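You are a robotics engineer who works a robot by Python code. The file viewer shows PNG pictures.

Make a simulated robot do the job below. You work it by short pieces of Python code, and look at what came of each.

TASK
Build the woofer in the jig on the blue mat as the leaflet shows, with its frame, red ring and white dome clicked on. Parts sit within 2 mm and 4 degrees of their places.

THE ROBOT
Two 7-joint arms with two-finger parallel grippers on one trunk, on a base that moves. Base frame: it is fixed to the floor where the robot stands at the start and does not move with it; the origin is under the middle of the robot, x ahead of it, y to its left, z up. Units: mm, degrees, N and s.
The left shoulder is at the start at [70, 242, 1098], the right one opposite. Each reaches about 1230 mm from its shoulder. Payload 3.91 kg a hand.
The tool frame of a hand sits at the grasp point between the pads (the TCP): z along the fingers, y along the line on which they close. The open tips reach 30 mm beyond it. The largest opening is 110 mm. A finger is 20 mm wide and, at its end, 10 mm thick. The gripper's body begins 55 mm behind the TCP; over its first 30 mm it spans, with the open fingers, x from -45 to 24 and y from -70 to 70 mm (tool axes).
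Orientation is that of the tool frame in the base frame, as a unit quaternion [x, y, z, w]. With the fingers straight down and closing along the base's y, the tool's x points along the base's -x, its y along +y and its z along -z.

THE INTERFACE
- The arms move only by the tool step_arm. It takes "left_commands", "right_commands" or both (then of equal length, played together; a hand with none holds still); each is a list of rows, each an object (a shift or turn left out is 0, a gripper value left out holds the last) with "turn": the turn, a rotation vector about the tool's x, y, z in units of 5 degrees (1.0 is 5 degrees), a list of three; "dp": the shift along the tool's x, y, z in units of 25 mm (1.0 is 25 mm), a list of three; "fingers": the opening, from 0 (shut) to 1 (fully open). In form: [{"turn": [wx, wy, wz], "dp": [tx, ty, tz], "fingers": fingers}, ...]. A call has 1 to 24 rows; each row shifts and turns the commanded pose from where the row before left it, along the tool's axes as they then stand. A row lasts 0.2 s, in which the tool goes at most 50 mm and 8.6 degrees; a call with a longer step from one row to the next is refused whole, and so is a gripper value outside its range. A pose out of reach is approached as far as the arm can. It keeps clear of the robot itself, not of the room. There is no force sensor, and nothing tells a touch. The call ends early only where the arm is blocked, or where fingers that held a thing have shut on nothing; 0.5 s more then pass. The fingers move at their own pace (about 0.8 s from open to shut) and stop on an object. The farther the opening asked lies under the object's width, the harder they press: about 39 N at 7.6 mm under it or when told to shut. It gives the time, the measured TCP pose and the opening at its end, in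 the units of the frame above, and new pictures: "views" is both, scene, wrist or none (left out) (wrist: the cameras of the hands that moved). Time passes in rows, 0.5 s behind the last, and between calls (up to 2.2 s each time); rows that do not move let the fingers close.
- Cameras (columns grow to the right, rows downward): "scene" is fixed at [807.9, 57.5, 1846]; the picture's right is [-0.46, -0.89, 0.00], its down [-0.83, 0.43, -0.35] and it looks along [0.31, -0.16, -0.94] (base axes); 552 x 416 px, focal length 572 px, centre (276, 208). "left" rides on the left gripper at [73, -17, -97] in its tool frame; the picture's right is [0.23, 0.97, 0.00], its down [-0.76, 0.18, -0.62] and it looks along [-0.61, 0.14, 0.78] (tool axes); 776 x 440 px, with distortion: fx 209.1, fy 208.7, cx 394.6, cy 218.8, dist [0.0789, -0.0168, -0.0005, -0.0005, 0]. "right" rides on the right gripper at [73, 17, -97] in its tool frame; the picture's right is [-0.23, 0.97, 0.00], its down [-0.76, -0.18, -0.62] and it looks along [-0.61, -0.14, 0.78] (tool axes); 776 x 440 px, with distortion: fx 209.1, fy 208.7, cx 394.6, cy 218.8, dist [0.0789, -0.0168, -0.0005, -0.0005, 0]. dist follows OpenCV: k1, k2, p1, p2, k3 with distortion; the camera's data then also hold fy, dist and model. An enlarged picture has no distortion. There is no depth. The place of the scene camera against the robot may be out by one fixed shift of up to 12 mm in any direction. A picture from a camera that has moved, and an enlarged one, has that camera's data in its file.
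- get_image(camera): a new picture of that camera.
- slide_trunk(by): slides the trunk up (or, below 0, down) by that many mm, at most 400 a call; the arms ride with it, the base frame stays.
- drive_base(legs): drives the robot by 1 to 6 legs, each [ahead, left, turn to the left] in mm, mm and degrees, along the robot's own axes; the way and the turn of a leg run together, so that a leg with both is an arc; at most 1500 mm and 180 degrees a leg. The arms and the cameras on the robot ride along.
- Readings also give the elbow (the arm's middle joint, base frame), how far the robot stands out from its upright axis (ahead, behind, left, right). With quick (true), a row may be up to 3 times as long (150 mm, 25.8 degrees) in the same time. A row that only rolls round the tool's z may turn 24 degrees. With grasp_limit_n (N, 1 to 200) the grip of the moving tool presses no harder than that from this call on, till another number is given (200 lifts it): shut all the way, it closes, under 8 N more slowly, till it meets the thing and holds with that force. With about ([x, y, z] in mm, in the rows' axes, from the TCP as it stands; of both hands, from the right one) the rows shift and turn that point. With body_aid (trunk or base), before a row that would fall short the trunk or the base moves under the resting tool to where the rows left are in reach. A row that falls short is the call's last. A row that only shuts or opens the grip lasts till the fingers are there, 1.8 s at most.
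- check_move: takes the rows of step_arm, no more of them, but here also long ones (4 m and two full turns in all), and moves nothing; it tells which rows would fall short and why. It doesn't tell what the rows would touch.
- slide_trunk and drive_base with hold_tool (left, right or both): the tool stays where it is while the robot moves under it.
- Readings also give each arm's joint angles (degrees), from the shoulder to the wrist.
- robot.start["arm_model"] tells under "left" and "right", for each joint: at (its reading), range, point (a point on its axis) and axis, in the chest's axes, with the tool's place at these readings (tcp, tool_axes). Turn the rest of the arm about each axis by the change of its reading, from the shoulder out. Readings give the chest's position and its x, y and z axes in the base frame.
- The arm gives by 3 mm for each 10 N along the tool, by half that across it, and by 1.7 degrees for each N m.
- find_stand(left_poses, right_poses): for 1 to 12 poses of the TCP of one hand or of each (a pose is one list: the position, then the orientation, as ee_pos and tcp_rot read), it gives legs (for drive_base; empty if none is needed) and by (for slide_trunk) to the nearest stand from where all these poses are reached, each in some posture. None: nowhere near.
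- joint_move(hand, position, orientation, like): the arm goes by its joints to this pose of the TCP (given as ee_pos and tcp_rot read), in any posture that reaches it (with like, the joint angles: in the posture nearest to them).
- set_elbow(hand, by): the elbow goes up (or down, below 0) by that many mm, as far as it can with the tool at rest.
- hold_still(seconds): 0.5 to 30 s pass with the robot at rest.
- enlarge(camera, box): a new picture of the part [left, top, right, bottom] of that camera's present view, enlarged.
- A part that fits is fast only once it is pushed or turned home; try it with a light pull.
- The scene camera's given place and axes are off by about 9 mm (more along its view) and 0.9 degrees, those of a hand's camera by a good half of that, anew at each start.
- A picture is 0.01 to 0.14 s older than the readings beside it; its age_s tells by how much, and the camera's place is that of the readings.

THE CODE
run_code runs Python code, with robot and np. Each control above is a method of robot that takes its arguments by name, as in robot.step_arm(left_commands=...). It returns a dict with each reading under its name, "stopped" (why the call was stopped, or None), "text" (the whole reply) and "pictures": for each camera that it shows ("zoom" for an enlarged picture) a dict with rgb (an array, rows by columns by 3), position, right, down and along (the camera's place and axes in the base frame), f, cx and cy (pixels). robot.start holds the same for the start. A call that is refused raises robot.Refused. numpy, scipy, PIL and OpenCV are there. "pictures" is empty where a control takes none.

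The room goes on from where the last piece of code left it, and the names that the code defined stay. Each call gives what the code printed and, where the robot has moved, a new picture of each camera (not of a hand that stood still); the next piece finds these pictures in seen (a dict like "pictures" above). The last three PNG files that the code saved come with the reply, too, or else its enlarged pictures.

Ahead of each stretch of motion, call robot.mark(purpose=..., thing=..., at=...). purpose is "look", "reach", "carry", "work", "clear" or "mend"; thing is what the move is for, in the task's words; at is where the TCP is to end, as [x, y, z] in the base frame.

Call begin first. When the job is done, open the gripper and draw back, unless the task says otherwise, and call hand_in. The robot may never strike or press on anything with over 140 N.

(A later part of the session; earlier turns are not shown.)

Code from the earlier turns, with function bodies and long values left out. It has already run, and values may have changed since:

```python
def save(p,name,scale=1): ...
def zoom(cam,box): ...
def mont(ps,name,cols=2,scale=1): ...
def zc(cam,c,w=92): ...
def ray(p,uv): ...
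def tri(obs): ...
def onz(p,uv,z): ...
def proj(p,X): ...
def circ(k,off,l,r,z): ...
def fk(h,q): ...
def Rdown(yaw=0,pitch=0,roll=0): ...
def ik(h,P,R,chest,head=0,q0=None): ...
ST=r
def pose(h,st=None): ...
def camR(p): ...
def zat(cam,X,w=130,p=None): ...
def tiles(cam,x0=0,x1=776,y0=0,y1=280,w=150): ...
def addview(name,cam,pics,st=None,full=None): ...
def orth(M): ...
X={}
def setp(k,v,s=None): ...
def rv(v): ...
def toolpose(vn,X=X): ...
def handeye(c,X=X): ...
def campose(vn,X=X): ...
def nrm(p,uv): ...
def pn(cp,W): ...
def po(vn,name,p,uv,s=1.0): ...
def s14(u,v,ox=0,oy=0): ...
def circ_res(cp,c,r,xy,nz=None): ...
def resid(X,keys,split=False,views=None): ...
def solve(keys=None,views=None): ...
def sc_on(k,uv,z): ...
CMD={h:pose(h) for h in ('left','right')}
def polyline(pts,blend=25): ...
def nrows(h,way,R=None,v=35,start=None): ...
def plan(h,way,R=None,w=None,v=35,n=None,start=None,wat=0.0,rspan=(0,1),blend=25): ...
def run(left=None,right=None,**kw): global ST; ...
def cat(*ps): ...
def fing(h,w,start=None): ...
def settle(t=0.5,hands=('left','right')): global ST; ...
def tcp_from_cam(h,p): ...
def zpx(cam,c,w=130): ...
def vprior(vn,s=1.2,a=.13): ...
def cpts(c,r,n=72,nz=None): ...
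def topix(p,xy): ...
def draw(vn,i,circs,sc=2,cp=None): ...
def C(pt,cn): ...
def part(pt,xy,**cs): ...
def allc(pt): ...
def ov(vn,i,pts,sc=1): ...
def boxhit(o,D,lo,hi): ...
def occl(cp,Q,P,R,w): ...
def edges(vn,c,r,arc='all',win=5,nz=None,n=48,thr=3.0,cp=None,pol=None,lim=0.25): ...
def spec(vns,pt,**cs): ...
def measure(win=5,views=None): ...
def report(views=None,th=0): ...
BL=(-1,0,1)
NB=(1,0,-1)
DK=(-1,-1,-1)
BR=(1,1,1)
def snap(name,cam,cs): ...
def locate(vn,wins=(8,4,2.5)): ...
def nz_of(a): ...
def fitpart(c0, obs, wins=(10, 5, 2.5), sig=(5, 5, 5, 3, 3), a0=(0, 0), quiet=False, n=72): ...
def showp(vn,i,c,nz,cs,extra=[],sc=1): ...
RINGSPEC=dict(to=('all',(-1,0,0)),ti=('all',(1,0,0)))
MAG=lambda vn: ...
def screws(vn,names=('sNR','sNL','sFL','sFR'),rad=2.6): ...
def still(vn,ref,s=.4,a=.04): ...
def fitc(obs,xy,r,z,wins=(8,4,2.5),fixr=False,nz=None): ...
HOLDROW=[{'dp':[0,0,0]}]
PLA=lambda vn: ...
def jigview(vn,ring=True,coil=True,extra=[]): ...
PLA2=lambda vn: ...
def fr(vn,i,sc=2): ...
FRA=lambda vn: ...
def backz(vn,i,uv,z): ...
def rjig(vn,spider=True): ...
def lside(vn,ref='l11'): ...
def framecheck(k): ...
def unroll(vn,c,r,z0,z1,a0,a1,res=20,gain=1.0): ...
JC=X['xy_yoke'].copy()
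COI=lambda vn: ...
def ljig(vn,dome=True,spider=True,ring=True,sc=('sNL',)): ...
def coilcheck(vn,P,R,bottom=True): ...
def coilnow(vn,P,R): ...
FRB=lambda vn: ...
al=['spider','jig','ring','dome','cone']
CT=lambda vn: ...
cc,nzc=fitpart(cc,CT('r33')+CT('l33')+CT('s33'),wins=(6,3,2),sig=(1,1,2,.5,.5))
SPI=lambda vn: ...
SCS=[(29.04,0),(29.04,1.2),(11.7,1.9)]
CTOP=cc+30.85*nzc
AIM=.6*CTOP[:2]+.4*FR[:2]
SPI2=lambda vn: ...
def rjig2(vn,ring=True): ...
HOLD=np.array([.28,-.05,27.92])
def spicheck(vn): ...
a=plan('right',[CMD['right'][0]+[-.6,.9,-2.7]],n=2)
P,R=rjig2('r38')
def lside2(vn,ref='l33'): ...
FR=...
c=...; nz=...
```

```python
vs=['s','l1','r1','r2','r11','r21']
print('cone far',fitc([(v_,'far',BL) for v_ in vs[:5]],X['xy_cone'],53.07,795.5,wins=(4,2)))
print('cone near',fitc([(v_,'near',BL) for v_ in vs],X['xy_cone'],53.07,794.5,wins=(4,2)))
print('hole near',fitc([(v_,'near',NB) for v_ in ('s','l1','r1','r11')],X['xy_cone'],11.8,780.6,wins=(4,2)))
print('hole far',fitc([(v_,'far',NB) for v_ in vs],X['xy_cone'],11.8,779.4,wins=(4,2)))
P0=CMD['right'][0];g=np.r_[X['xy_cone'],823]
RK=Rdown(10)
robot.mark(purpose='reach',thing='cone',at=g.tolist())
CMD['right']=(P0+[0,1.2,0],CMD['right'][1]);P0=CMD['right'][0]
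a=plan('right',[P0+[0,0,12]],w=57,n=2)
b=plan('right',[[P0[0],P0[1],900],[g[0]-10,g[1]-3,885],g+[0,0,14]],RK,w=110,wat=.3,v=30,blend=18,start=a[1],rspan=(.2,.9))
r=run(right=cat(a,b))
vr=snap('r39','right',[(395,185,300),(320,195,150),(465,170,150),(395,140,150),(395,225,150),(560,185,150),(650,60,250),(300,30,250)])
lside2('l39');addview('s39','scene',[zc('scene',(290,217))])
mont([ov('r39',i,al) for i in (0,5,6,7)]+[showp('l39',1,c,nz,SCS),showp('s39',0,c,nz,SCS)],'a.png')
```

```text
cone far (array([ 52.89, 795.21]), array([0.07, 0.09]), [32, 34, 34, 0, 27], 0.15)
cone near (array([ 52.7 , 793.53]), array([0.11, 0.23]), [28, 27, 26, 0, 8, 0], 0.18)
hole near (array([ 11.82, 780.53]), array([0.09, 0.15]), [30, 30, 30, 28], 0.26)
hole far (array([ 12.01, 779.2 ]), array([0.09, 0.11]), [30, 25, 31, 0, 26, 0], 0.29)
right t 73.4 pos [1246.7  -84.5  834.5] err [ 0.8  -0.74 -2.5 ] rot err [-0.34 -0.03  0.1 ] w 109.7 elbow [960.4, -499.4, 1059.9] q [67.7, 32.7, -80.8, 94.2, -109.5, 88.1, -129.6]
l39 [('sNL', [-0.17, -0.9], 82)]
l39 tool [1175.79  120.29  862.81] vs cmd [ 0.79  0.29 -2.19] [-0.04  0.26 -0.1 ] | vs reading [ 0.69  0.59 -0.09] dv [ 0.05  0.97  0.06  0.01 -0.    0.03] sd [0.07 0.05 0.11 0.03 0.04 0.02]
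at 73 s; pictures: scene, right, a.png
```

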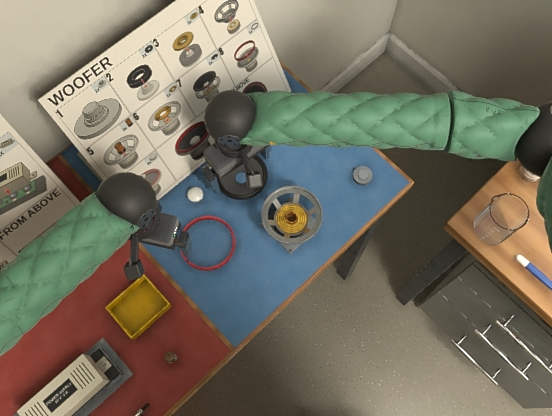

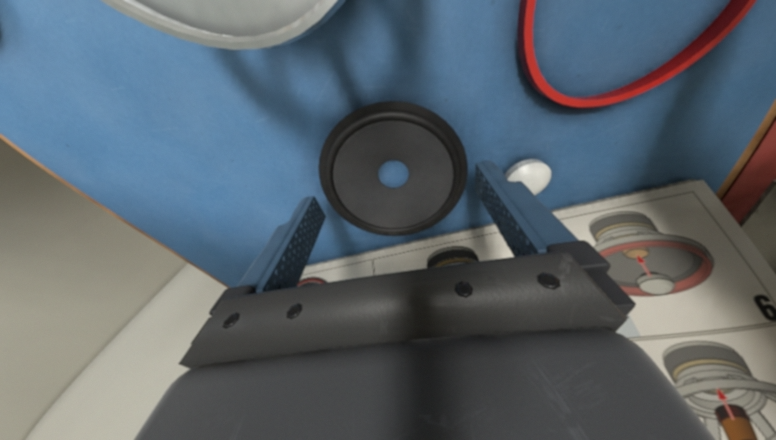

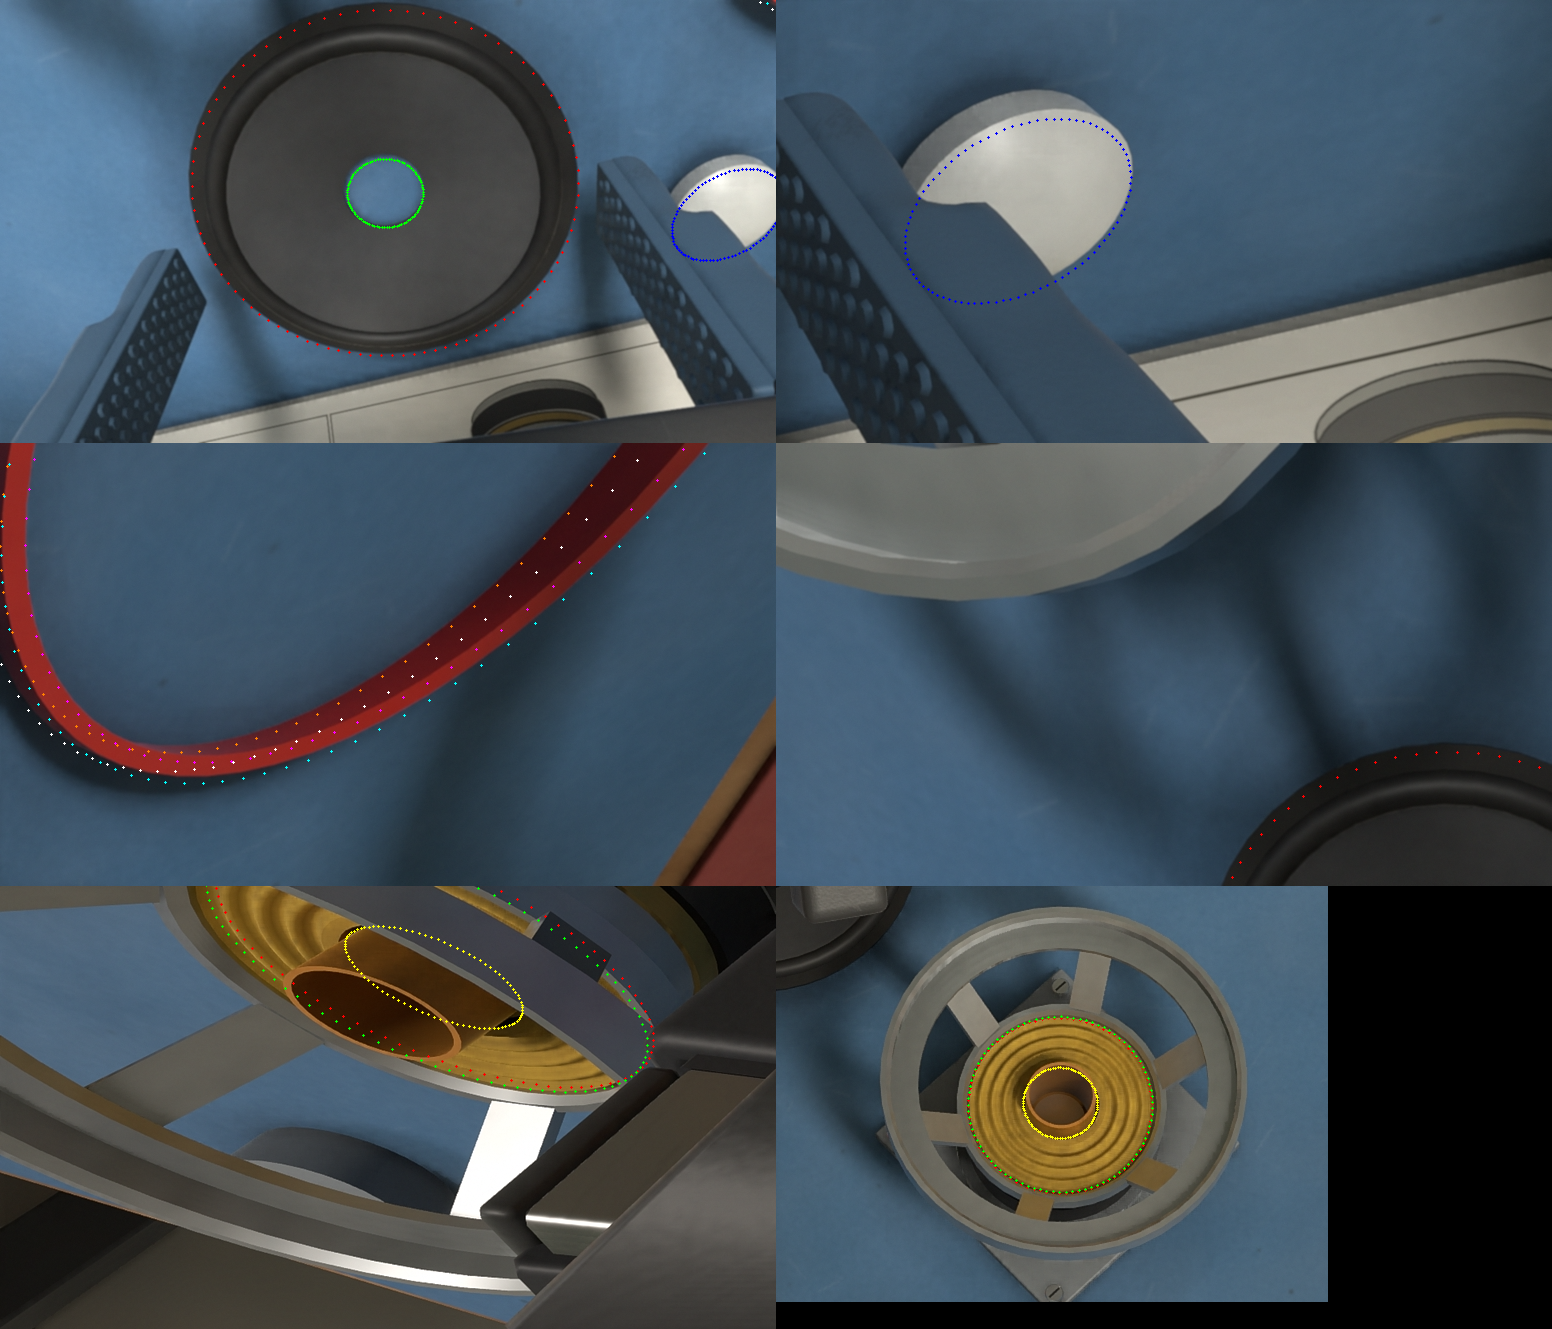

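```python
part('cone',None,t=[52.9,795.21],b=[52.9,794.0],ht=[11.85,780.53],hb=[11.95,779.3])
CONESPEC=dict(t=('far',BL),b=('near',BL),ht=('near',NB),hb=('far',NB))
spec('r39','cone',**CONESPEC);spec('r39','ring',**RINGSPEC);spec('r39','dome',o=('far',DK))
P,R=locate('r39',(12,6,2.5))
FR,nzf=fitpart(FR,FRB('s39')[:2]+FRB('s39')[3:]+[('l39',56.5,30.4,'near',None),('l39',56.51,38.56,'near',None)],wins=(6,3,2));print('frame vs jig',FR[:2]-JC)
cs_,nzs=fitpart(FR+[0,0,10.8],[('s39',29.04,1.2,'far',BL),('s39',11.88,1.45,'near',BR),('l39',29.04,1.2,lambda s,e:(s<-.1)&(e[:,0]>.3),BL)],wins=(6,3,2));print('spider rel frame',cs_-FR)
cc,nzc=fitpart(cc,[('l39',9.9,30.83,'all',BR),('s39',9.9,30.83,'all',(1,0,0))],wins=(8,3,2),sig=(1,1,1,.3,.3));CTOP=cc+30.85*nzc;print('coil top',CTOP)
CMD['right']=(P,R)
g=np.r_[X['xy_cone'],822.9]
r=run(right=plan('right',[g+[0,0,4.5]],RK,n=2))
def rcone(vn,cone=True):
    snap(vn,'right',[(395,185,300),(320,200,150),(470,180,150),(395,130,150),(395,225,150),(560,185,150),(650,70,250)])
    if cone: spec(vn,'cone',**CONESPEC)
    spec(vn,'ring',**RINGSPEC);spec(vn,'dome',o=('far',DK));return locate(vn,(12,6,2.5))
P,R=rcone('r40');print('cone in tool',R.T@(np.r_[X['xy_cone'],794]-P))
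```

```text
r39 tool [1247.75  -83.43  833.65] vs cmd [ 1.85  0.32 -3.35] [-0.24  0.05  0.14] | vs reading [ 1.05  1.07 -0.85] dv [ 1.42  0.42 -0.22  0.05  0.04  0.02] sd [0.05 0.04 0.04 0.03 0.05 0.02]
('C', 'r39', 'cone', 'hb') 22 0.98; 
part [1112.16 -126.32  804.49    0.26   -0.14] sd [0.16 0.11 0.29 0.18 0.27] [('s39', 56.5, 34, 0.21), ('s39', 45.3, 25, 0.45), ('s39', 56.5, 21, 0.12), ('l39', 56.5, 8, 0.37), ('l39', 56.5, 6, 0.53)]
frame vs jig [-0.37 -0.48]
part [1112.53 -126.42  815.16   -0.67   -0.41] sd [0.88 0.54 2.96 0.79 0.79] [('s39', 29.0, 32, 0.06), ('s39', 11.9, 29, 0.03)]
spider rel frame [ 0.36 -0.1  10.67]
part [1112.16 -125.78  796.16    0.03   -0.04] sd [0.33 0.24 0.97 0.29 0.3 ] [('s39', 9.9, 72, 0.1)]
coil top [1112.17 -125.8   827.01]
right t 74.2 pos [1245.3  -83.4  829.6] err [-0.6   0.36  2.2 ] rot err [ 0.01 -0.11 -0.13] w 109.7 elbow [960.8, -499.5, 1057.9] q [67.3, 32.8, -80.9, 94.5, -109.8, 87.6, -129.0]
r40 tool [1244.4   -82.98  829.06] vs cmd [-1.49  0.77  1.66] [ 0.14 -0.09 -0.33] | vs reading [-0.9   0.42 -0.54] dv [-0.55  0.23 -0.34  0.13  0.08 -0.19] sd [0.04 0.04 0.04 0.03 0.05 0.02]
('C', 'r40', 'cone', 'hb') 22 1.05; 
cone in tool [-1.27 -1.09 35.06]
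at 74 s; pictures: scene, right, 658_zoom.png, 659_zoom.png, 660_zoom.png
```

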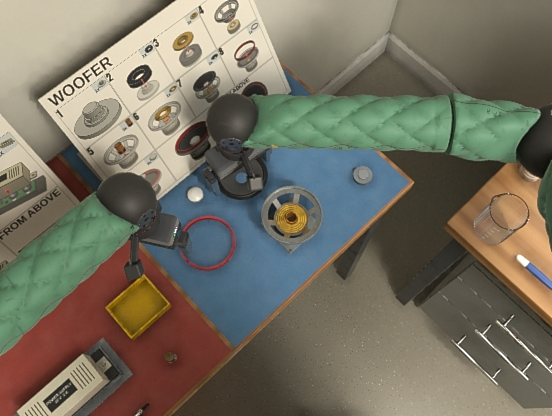

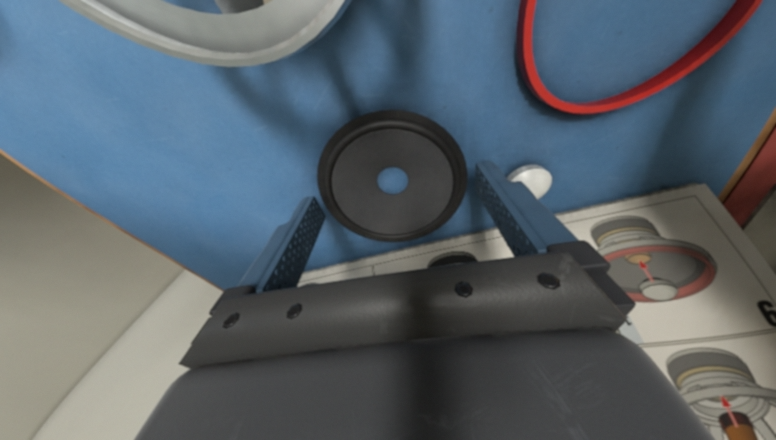

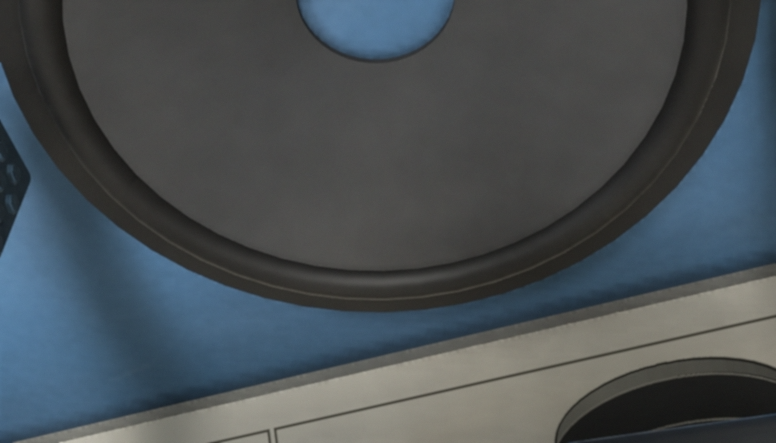

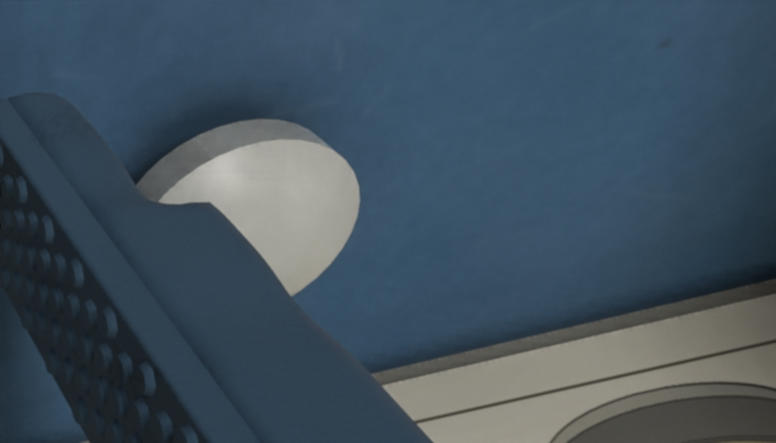

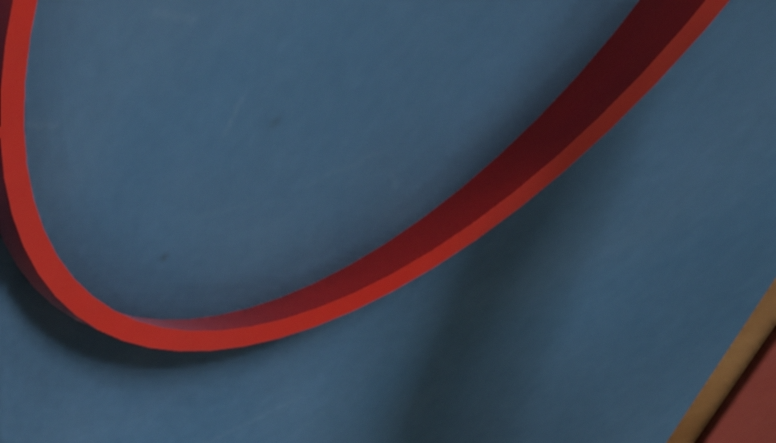

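```python
d=g-P;d[:2]*=.8;P0=CMD['right'][0]
a=plan('right',[P0+[d[0],d[1],-1.5]],n=1);b=plan('right',[P0+d],n=2,start=a[1])
r=run(right=cat(a,b))
P,R=rcone('r41');e=R.T@(np.r_[X['xy_cone'],794]-P);print('cone in tool',e)
if 27.6<e[2]<29.2 and abs(e[1])<1.9:
    r=run(right=fing('right',100),grasp_limit_n=15)
    P,R=rcone('r42',False)
    KON=lambda vn:[(vn,52.9,1.21,'far',BL),(vn,52.9,0,'near',BL),(vn,11.85,-13.47,'near',NB),(vn,11.95,-14.7,'far',NB)]
    c,nz=fitpart(np.r_[X['xy_cone'],794],KON('r42'),wins=(12,5,2));HOLD=R.T@(c-P);print('in tool',HOLD,np.degrees(R.T@nz))
    KCS=[(52.9,0),(52.9,1.21),(11.85,-13.47)]
    mont([showp('r42',0,c,nz,KCS,sc=1.5)],'a.png',1)
```

```text
right t 75.1 pos [1246.8  -83.   824.5] err [-0.29  1.37  3.26] rot err [-0.11 -0.01 -0.13] w 109.7 elbow [959.5, -500.6, 1054.2] q [67.1, 32.6, -81.1, 93.9, -110.0, 87.4, -129.4]
r41 tool [1246.48  -83.37  824.34] vs cmd [-0.61  1.    3.1 ] [-0.06  0.05 -0.13] | vs reading [-0.32 -0.37 -0.16] dv [-0.42 -0.59  0.37  0.03  0.07 -0.04] sd [0.04 0.03 0.04 0.03 0.04 0.02]
('C', 'r41', 'cone', 'hb') 22 1.06; 
cone in tool [ 0.61 -0.25 30.35]
at 75 s; pictures: scene, right, 668_zoom.png, 669_zoom.png, 670_zoom.png
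```

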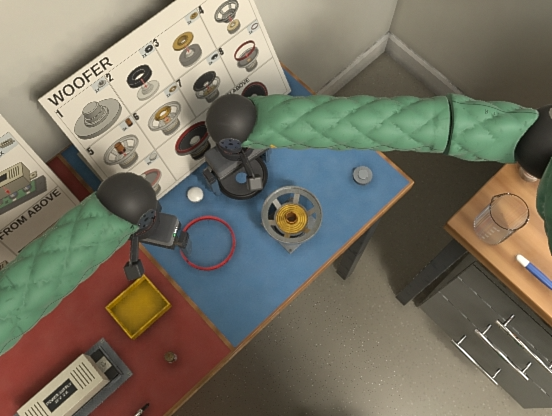

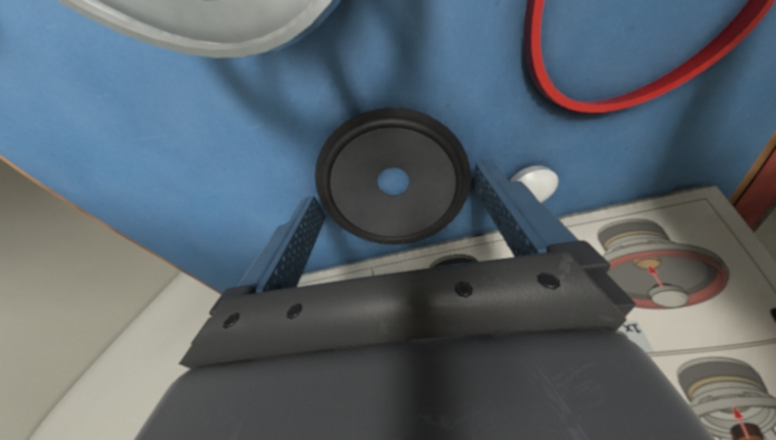

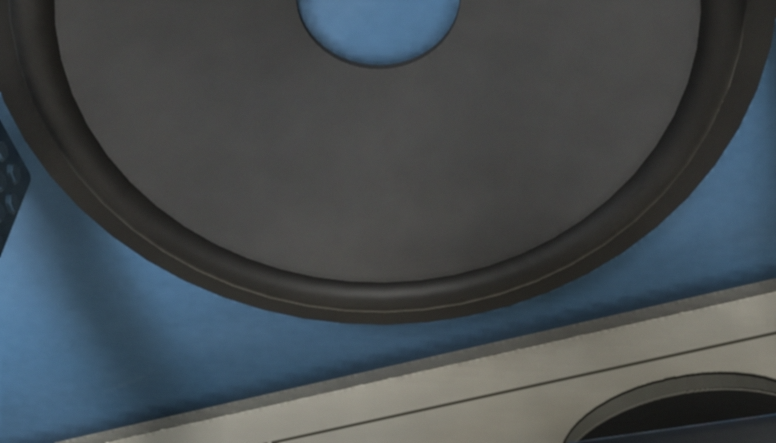

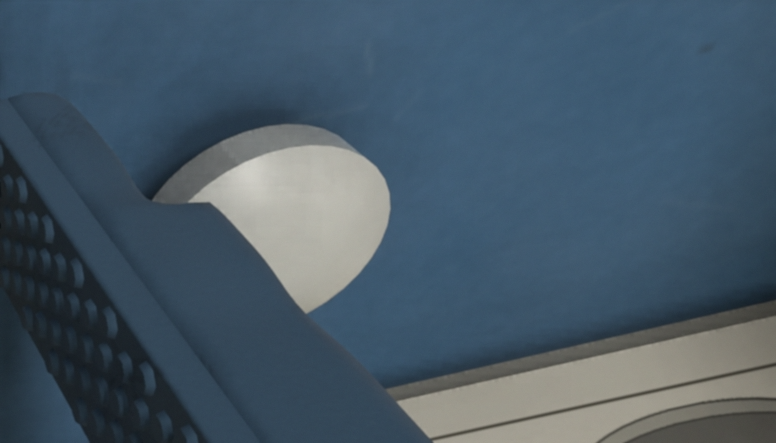

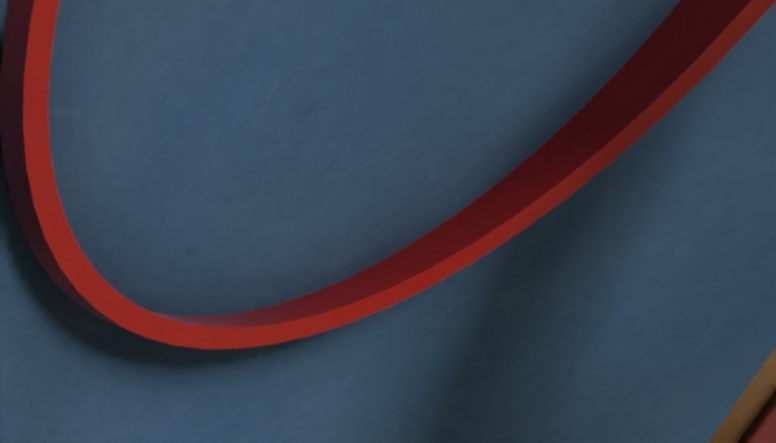

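```python
a=plan('right',[CMD['right'][0]+[-.3,0,-1.6]],n=1)
r=run(right=cat(a,(HOLDROW,a[1]),fing('right',100,a[1])),grasp_limit_n=15)
P,R=rcone('r42',False)
KON=lambda vn:[(vn,52.9,1.21,'far',BL),(vn,52.9,0,'near',BL),(vn,11.85,-13.47,'near',NB),(vn,11.95,-14.7,'far',NB)]
c,nz=fitpart(np.r_[X['xy_cone'],794],KON('r42'),wins=(12,5,2));HOLD=R.T@(c-P);print('in tool',HOLD,np.degrees(R.T@nz))
KCS=[(52.9,0),(52.9,1.21),(11.85,-13.47)]
mont([showp('r42',0,c,nz,KCS,sc=1.5)],'a.png',1)
```

```text
right t 76.3 pos [1246.   -83.4  824.5] err [-0.79  0.97  4.86] rot err [-0.12  0.1  -0.13] w 104.4 elbow [957.3, -497.9, 1057.8] q [67.1, 32.5, -81.1, 93.8, -109.9, 87.4, -129.5]
r42 tool [1246.11  -83.82  823.2 ] vs cmd [-0.68  0.55  3.56] [-0.14  0.07 -0.15] | vs reading [ 0.11 -0.42 -1.3 ] dv [ 0.17 -0.76 -0.54 -0.06 -0.03 -0.05] sd [0.15 0.14 0.37 0.09 0.09 0.05]

part [1245.55  -83.9   794.81    0.08    0.37] sd [0.05 0.05 0.13 0.15 0.14] [('r42', 52.9, 35, 0.49), ('r42', 52.9, 14, 0.5), ('r42', 11.8, 27, 0.3), ('r42', 11.9, 34, 1.02)]
in tool [ 0.52  0.08 28.39] [ -0.05   0.23 -57.3 ]
at 76 s; pictures: scene, right, a.png
```

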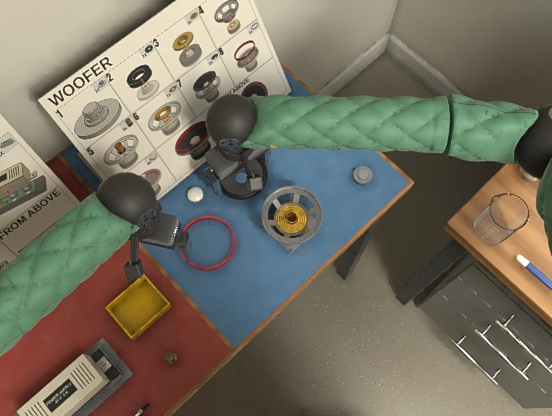

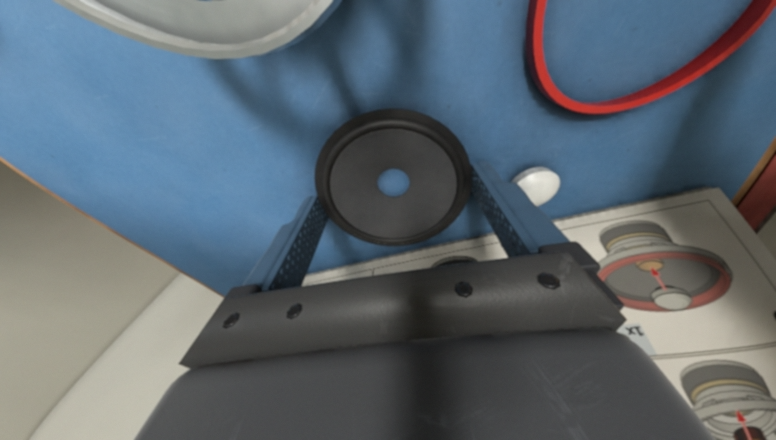

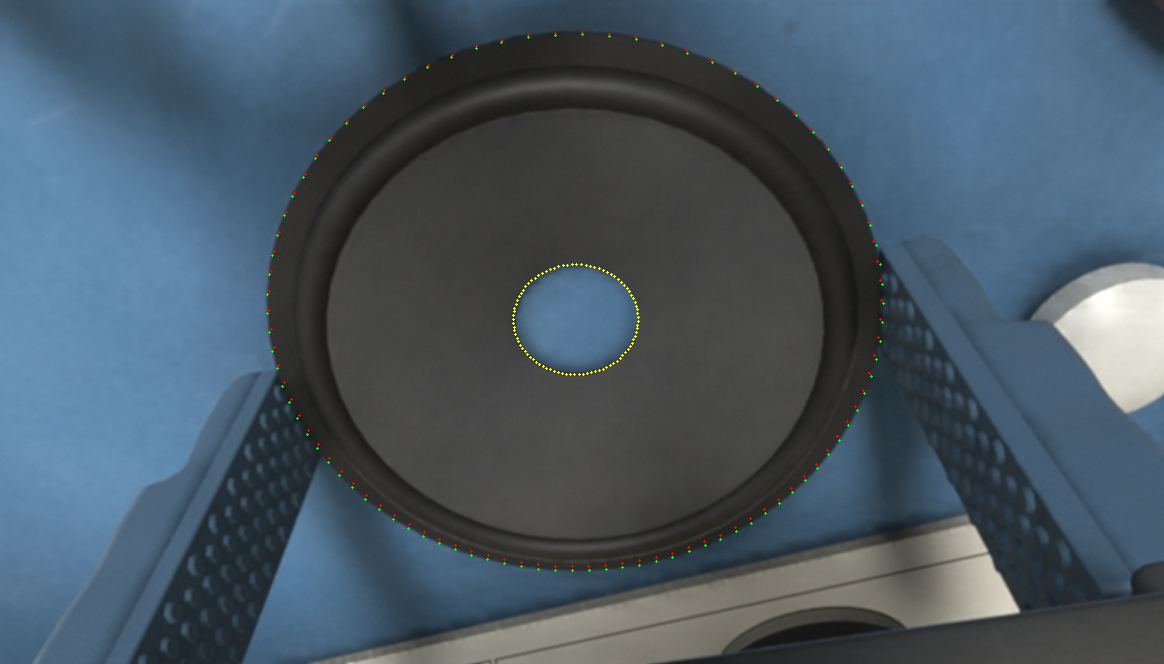

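```python
CMD['right']=(P-[0,0,1.0],R);P0=CMD['right'][0]
AIM=.6*CTOP[:2]+.4*FR[:2];RIM=804.7+38.56
tgt=np.r_[AIM,RIM+1.6+7]-RK@HOLD
robot.mark(purpose='carry',thing='cone',at=(tgt-[0,0,7]).tolist())
r=run(right=plan('right',[[P0[0],P0[1],900],[tgt[0],tgt[1],900],tgt],RK,v=22,blend=18))
def rjig3(vn):
    v=snap(vn,'right',[(395,185,260),(320,195,150),(470,175,150),(395,120,150),(395,225,150),(570,165,190),(50,120,130)])
    spec(vn,'ring',**RINGSPEC)
    screws(vn,('sNL',));locate(vn,(10,4));screws(vn,('sNL',));return locate(vn,(3,2))
def conecheck(k,held=True):
    P,R=rjig3('r%d'%k);lside2('l%d'%k)
    c,nz=fitpart(P+R@HOLD,[('r%d'%k,52.9,1.21,'far',BR),('r%d'%k,52.9,0,'near',BR),('r%d'%k,11.85,-13.47,'near',(-1,0,0)),('l%d'%k,52.9,0,'near',BR)],wins=(6,3,2))
    print('in tool',R.T@(c-P),np.degrees(R.T@nz),'flange rel rim',c-np.r_[FR[:2],RIM],'hole rel coil',c-14.7*nz-CTOP)
    mont([draw('r%d'%k,0,[(c,52.9,nz),(c-13.47*nz,11.85,nz),(np.r_[FR[:2],RIM],56.5),(CTOP,10.87)],1.5),draw('l%d'%k,0,[(c,52.9,nz),(np.r_[FR[:2],RIM],56.5)],1.5)],'a.png',1)
    return P,R,c,nz
P,R,c,nz=conecheck(43)
```

```text
right t 79.1 pos [1114.6 -126.1  878.9] err [ 1.9  -0.1  -1.35] rot err [-0.13  0.22 -0.13] w 104.4 elbow [902.8, -583.6, 1076.1] q [66.7, 43.5, -80.3, 115.7, -108.4, 91.2, -119.1]
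r43 [('sNL', [0.49, -0.38], 49)]
r43 tool [1113.1  -125.48  878.77] vs cmd [ 0.4   0.52 -1.47] [-0.04  0.09 -0.14] | vs reading [-1.5   0.62 -0.13] dv [-0.7   0.16  0.62  0.07 -0.06 -0.05] sd [0.16 0.13 0.31 0.08 0.08 0.03]

r43 [('sNL', [0.01, -0.0], 49)]
r43 tool [1113.11 -125.48  878.76] vs cmd [ 0.41  0.52 -1.48] [-0.04  0.09 -0.13] | vs reading [-1.49  0.62 -0.14] dv [-0.69  0.16  0.61  0.07 -0.06 -0.05] sd [0.15 0.13 0.31 0.08 0.08 0.03]

l43 [('sNL', [-0.28, -0.56], 83)]
l43 tool [1175.88  119.68  862.74] vs cmd [ 0.88 -0.32 -2.26] [-0.03  0.25 -0.11] | vs reading [-0.42  1.58  1.14] dv [ 0.14  0.37 -0.01  0.02 -0.01  0.02] sd [0.07 0.05 0.11 0.03 0.04 0.02]

part [1112.5  -125.53  850.19   -0.12    0.25] sd [0.06 0.11 0.13 0.13 0.15] [('r43', 52.9, 34, 0.26), ('r43', 52.9, 10, 0.43), ('r43', 11.8, 12, 0.22), ('l43', 52.9, 4, 0.4)]
in tool [ 0.57  0.07 28.57] [  0.18   0.24 -57.29] flange rel rim [0.33 0.79 6.93] hole rel coil [0.35 0.21 8.49]
at 79 s; pictures: scene, right, a.png
```

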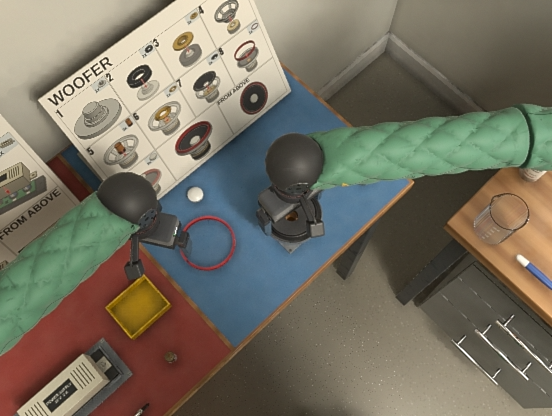

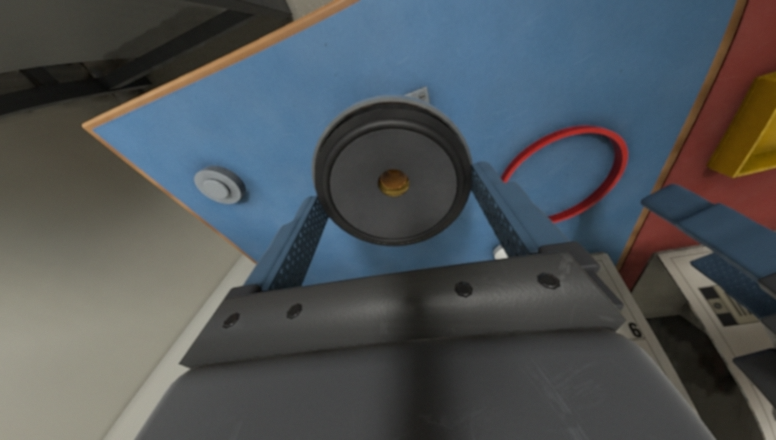

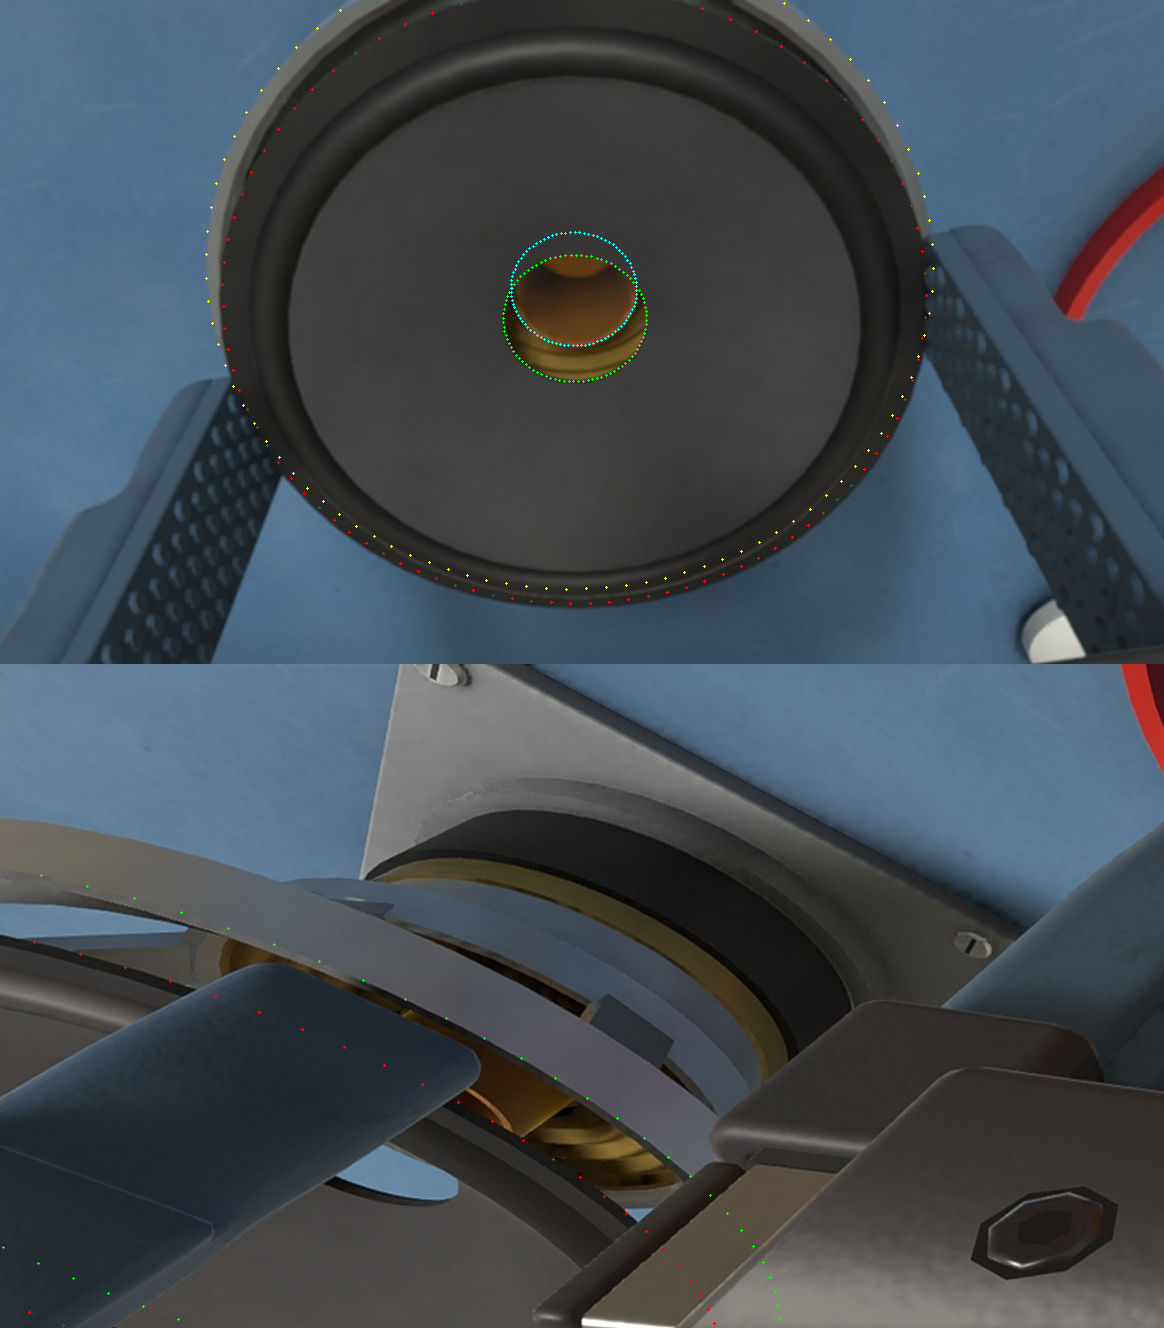

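```python
a=plan('right',[CMD['right'][0]+[-.3,-.4,-4.9]],n=3)
r=run(right=cat(a,(HOLDROW*2,a[1])))
P,R,c,nz=conecheck(44)
```

```text
right t 80.1 pos [1111.5 -126.8  874.4] err [-0.9  -0.4  -0.95] rot err [ 0.23  0.02 -0.13] w 104.4 elbow [902.3, -587.6, 1075.1] q [66.3, 43.7, -80.3, 115.9, -108.8, 90.6, -119.1]
r44 [('sNL', [-0.19, -1.28], 46)]
r44 tool [1111.27 -125.81  874.7 ] vs cmd [-1.13  0.59 -0.64] [ 0.38 -0.14 -0.13] | vs reading [-0.23  0.99  0.3 ] dv [ 0.05  1.02  0.2   0.15 -0.06  0.01] sd [0.16 0.12 0.32 0.08 0.08 0.03]

r44 [('sNL', [-0.01, -0.01], 46)]
r44 tool [1111.26 -125.81  874.71] vs cmd [-1.13  0.58 -0.64] [ 0.38 -0.14 -0.13] | vs reading [-0.24  0.99  0.31] dv [ 0.05  1.02  0.2   0.15 -0.06  0.01] sd [0.16 0.12 0.32 0.08 0.08 0.03]

l44 [('sNL', [-0.08, -0.33], 82)]
l44 tool [1175.72  119.69  862.93] vs cmd [ 0.72 -0.31 -2.07] [-0.03  0.25 -0.1 ] | vs reading [-0.38  1.49  1.03] dv [-0.02  0.38  0.18  0.03 -0.01  0.02] sd [0.07 0.05 0.11 0.03 0.04 0.02]

part [1110.91 -125.74  846.2     0.01   -0.19] sd [0.05 0.07 0.11 0.11 0.13] [('r44', 52.9, 35, 0.2), ('r44', 52.9, 10, 0.37), ('r44', 11.8, 21, 1.36), ('l44', 52.9, 3, 0.45)]
in tool [ 0.44 -0.04 28.51] [ -0.18   0.16 -57.3 ] flange rel rim [-1.25  0.58  2.94] hole rel coil [-1.27  0.11  4.49]
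at 80 s; pictures: scene, right, a.png
```

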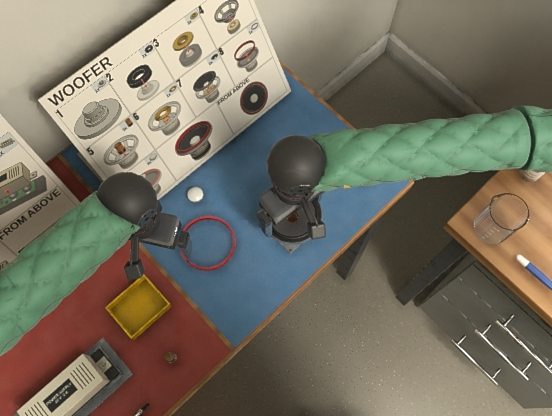

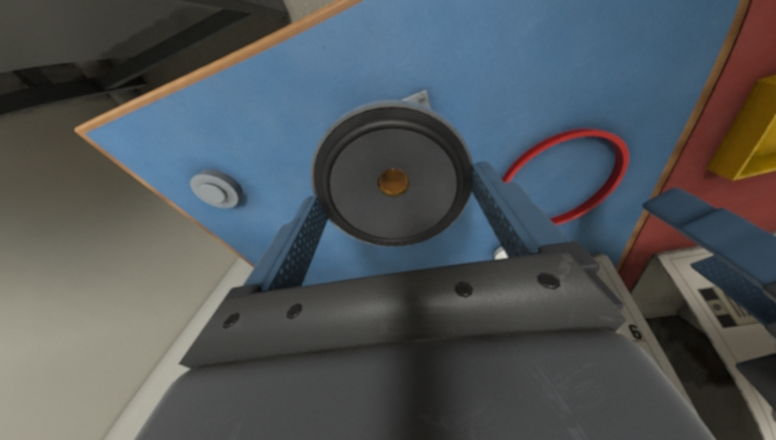

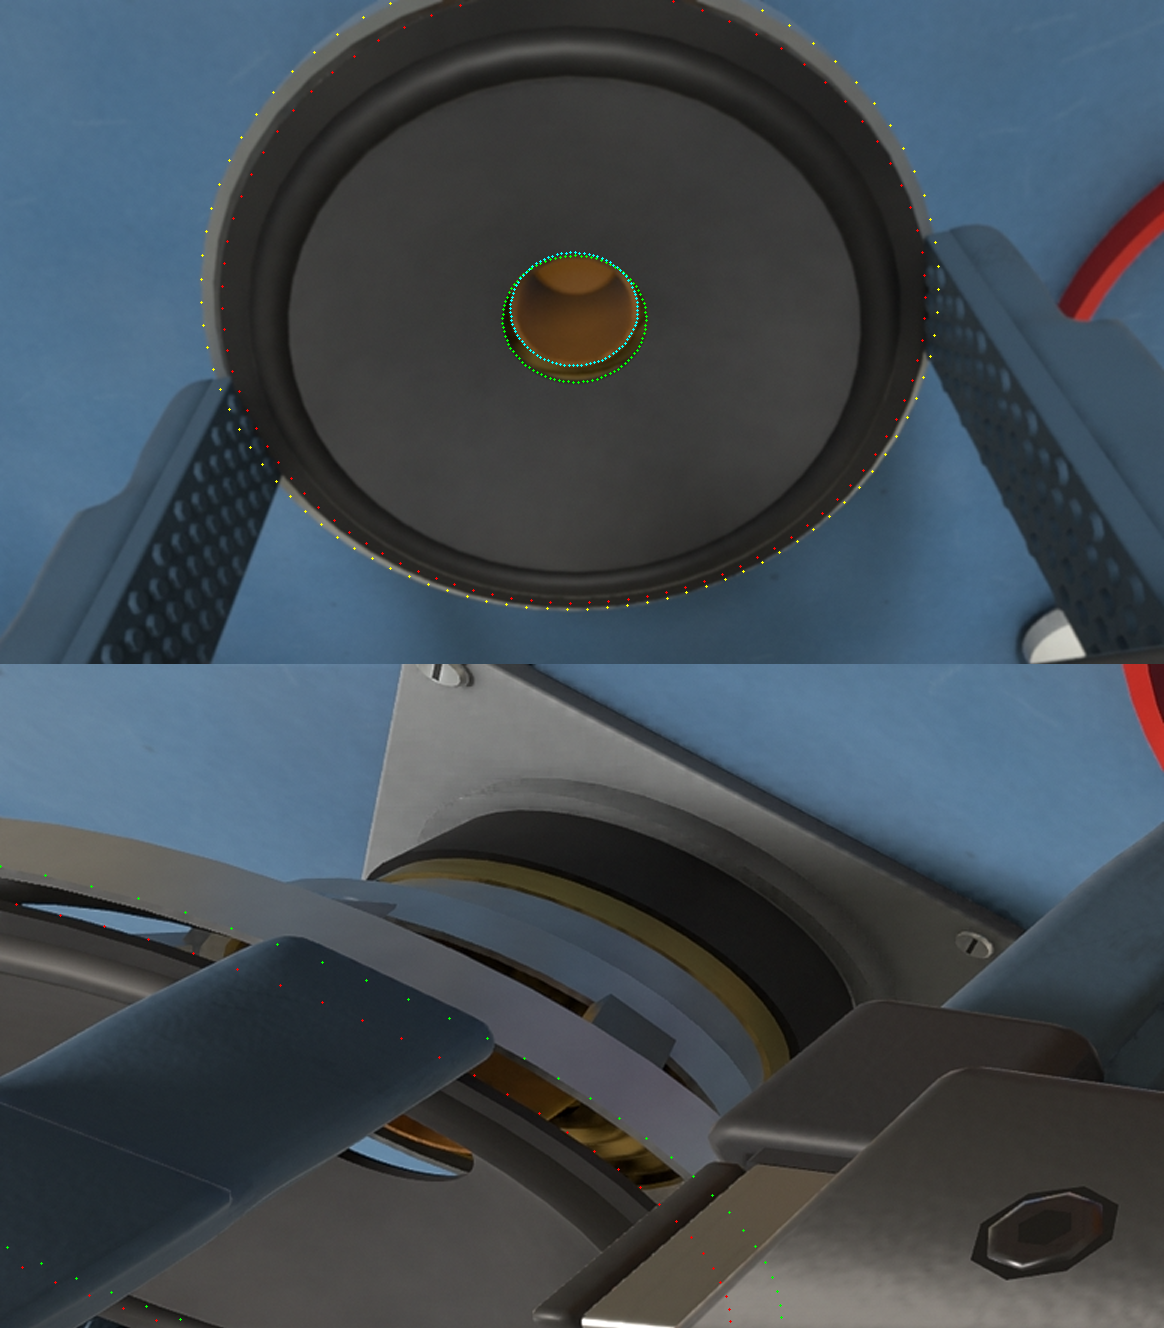

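```python
a=plan('right',[CMD['right'][0]+[1.0,-.25,-1.1]],n=1)
r=run(right=cat(a,(HOLDROW,a[1])))
P,R,c,nz=conecheck(45)
```

```text
right t 81.0 pos [1113.1 -126.8  873.9] err [-0.3  -0.15 -0.35] rot err [ 0.11  0.01 -0.13] w 104.4 elbow [905.7, -586.9, 1074.7] q [66.3, 43.7, -80.4, 115.7, -108.9, 90.6, -119.2]
r45 [('sNL', [0.24, -0.18], 45)]
r45 tool [1112.46 -126.14  873.66] vs cmd [-0.93  0.5  -0.59] [ 0.26 -0.15 -0.13] | vs reading [-0.64  0.66 -0.24] dv [-0.4  -0.02  0.09  0.12 -0.1   0.  ] sd [0.16 0.12 0.31 0.08 0.08 0.03]

r45 [('sNL', [-0.0, -0.01], 45)]
r45 tool [1112.46 -126.14  873.66] vs cmd [-0.93  0.5  -0.59] [ 0.26 -0.15 -0.13] | vs reading [-0.64  0.66 -0.24] dv [-0.4  -0.02  0.09  0.12 -0.1   0.  ] sd [0.16 0.12 0.31 0.08 0.08 0.03]

l45 [('sNL', [-0.08, -0.41], 79)]
l45 tool [1175.7   119.69  862.87] vs cmd [ 0.7  -0.31 -2.13] [-0.03  0.25 -0.11] | vs reading [-0.3   1.59  0.97] dv [-0.04  0.38  0.12  0.03 -0.01  0.02] sd [0.07 0.05 0.11 0.03 0.04 0.02]

part [1111.92 -125.96  845.37    0.09    0.08] sd [0.07 0.08 0.11 0.12 0.14] [('r45', 52.9, 35, 0.14), ('r45', 52.9, 1, 1.2), ('r45', 11.8, 24, 0.19), ('l45', 52.9, 3, 0.12)]
in tool [ 0.6   0.16 28.29] [ -0.3    0.3  -57.29] flange rel rim [-0.24  0.36  2.11] hole rel coil [-0.28 -0.18  3.66]
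at 81 s; pictures: scene, a.png
```

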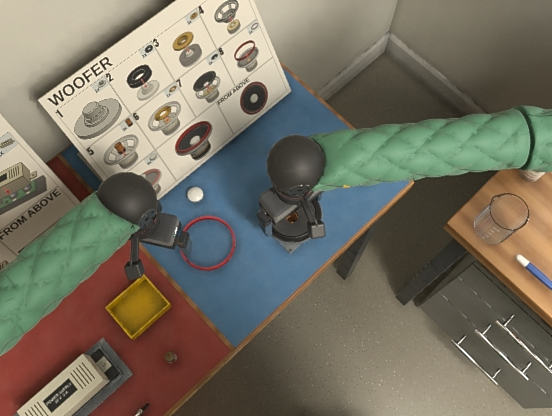

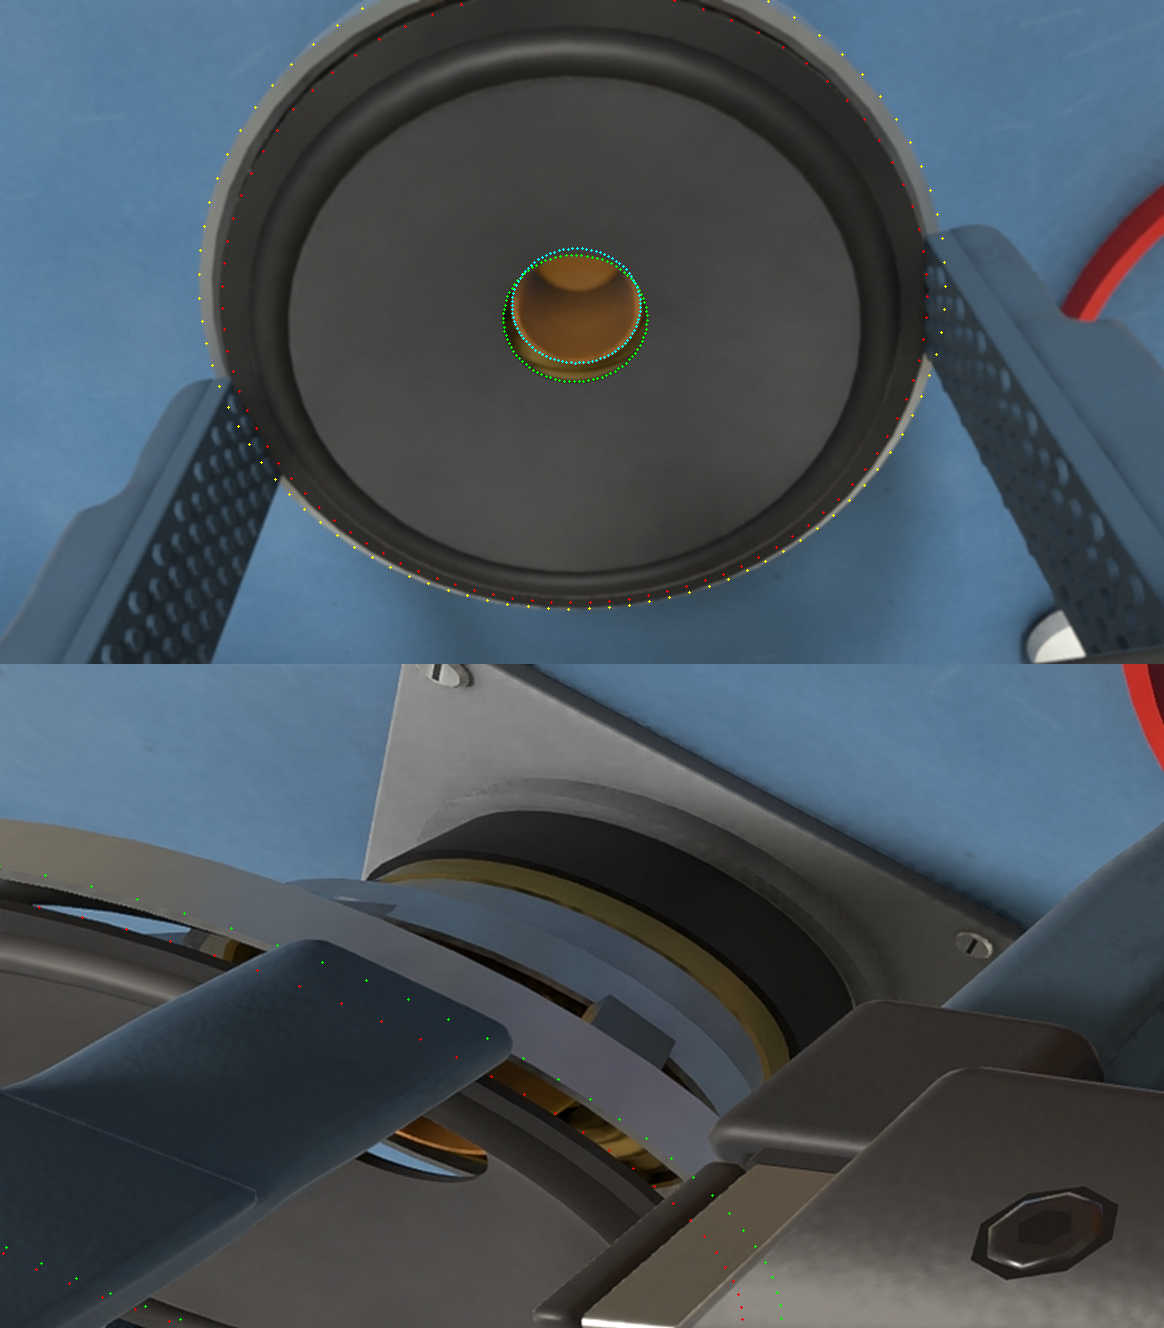

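```python
r=run(right=fing('right',110))
P,R=rjig3('r46');lside2('l46')
FR,nzf=fitpart(FR,[FRB('r46')[i] for i in (0,3)]+[('l46',56.5,30.4,'near',None),('l46',56.51,38.56,'near',None)],wins=(6,3,2));print('frame vs jig',FR[:2]-JC)
print(fitc([('r39','all',DK),('r41','all',DK),('s','all',DK),('r11','all',DK),('l1','all',DK)],X['xy_cone'],43,795.5,wins=(6,2)))
ck,nzk=fitpart(FR+[0,0,32.8],[('r46',52.9,1.21,'far',BR),('r46',11.85,-13.47,'near',(-1,0,0))],wins=(8,3,2));print('cone rel frame',ck-FR)
mont([showp('r46',0,ck,nzk,KCS,sc=1.5),showp('l46',0,ck,nzk,KCS,sc=1.5)],'a.png',1)
```

```text
right t 81.6 pos [1113.2 -126.5  873.8] err [-0.2   0.15 -0.45] rot err [ 0.01 -0.11 -0.02] w 110.0 elbow [903.6, -584.8, 1073.2] q [66.3, 43.6, -80.4, 115.6, -108.9, 90.7, -119.2]
r46 [('sNL', [0.14, -0.63], 50)]
r46 tool [1112.53 -125.84  873.48] vs cmd [-0.87  0.8  -0.77] [ 0.12 -0.14 -0.12] | vs reading [-0.67  0.66 -0.32] dv [-0.23  0.41  0.11  0.08 -0.03 -0.09] sd [0.16 0.12 0.31 0.08 0.08 0.03]

r46 [('sNL', [0.01, -0.01], 51)]
r46 tool [1112.53 -125.84  873.48] vs cmd [-0.87  0.81 -0.77] [ 0.12 -0.14 -0.12] | vs reading [-0.67  0.66 -0.32] dv [-0.24  0.41  0.11  0.08 -0.03 -0.09] sd [0.16 0.12 0.31 0.08 0.08 0.03]

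l46 [('sNL', [0.05, -0.3], 83)]
l46 tool [1175.61  119.78  863.01] vs cmd [ 0.61 -0.22 -1.99] [-0.03  0.24 -0.11] | vs reading [-0.39  1.58  1.11] dv [-0.13  0.46  0.26  0.02 -0.02  0.02] sd [0.07 0.05 0.11 0.03 0.04 0.02]

part [1112.33 -126.29  804.55    0.11   -0.21] sd [0.08 0.04 0.08 0.1  0.11] [('r46', 56.5, 37, 0.18), ('r46', 56.5, 13, 0.23), ('l46', 56.5, 8, 0.4), ('l46', 56.5, 4, 0.47)]
frame vs jig [-0.2  -0.45]
(array([ 43.06, 795.24]), array([0.02, 0.03]), [72, 72, 72, 43, 72], 0.36)
part [1114.41 -125.97  838.99    3.91   -1.99] sd [0.1  0.15 0.17 0.25 0.35] [('r46', 52.9, 31, 0.59), ('r46', 11.8, 23, 0.68)]
cone rel frame [ 2.08  0.32 34.44]
at 82 s; pictures: scene, right, a.png
```

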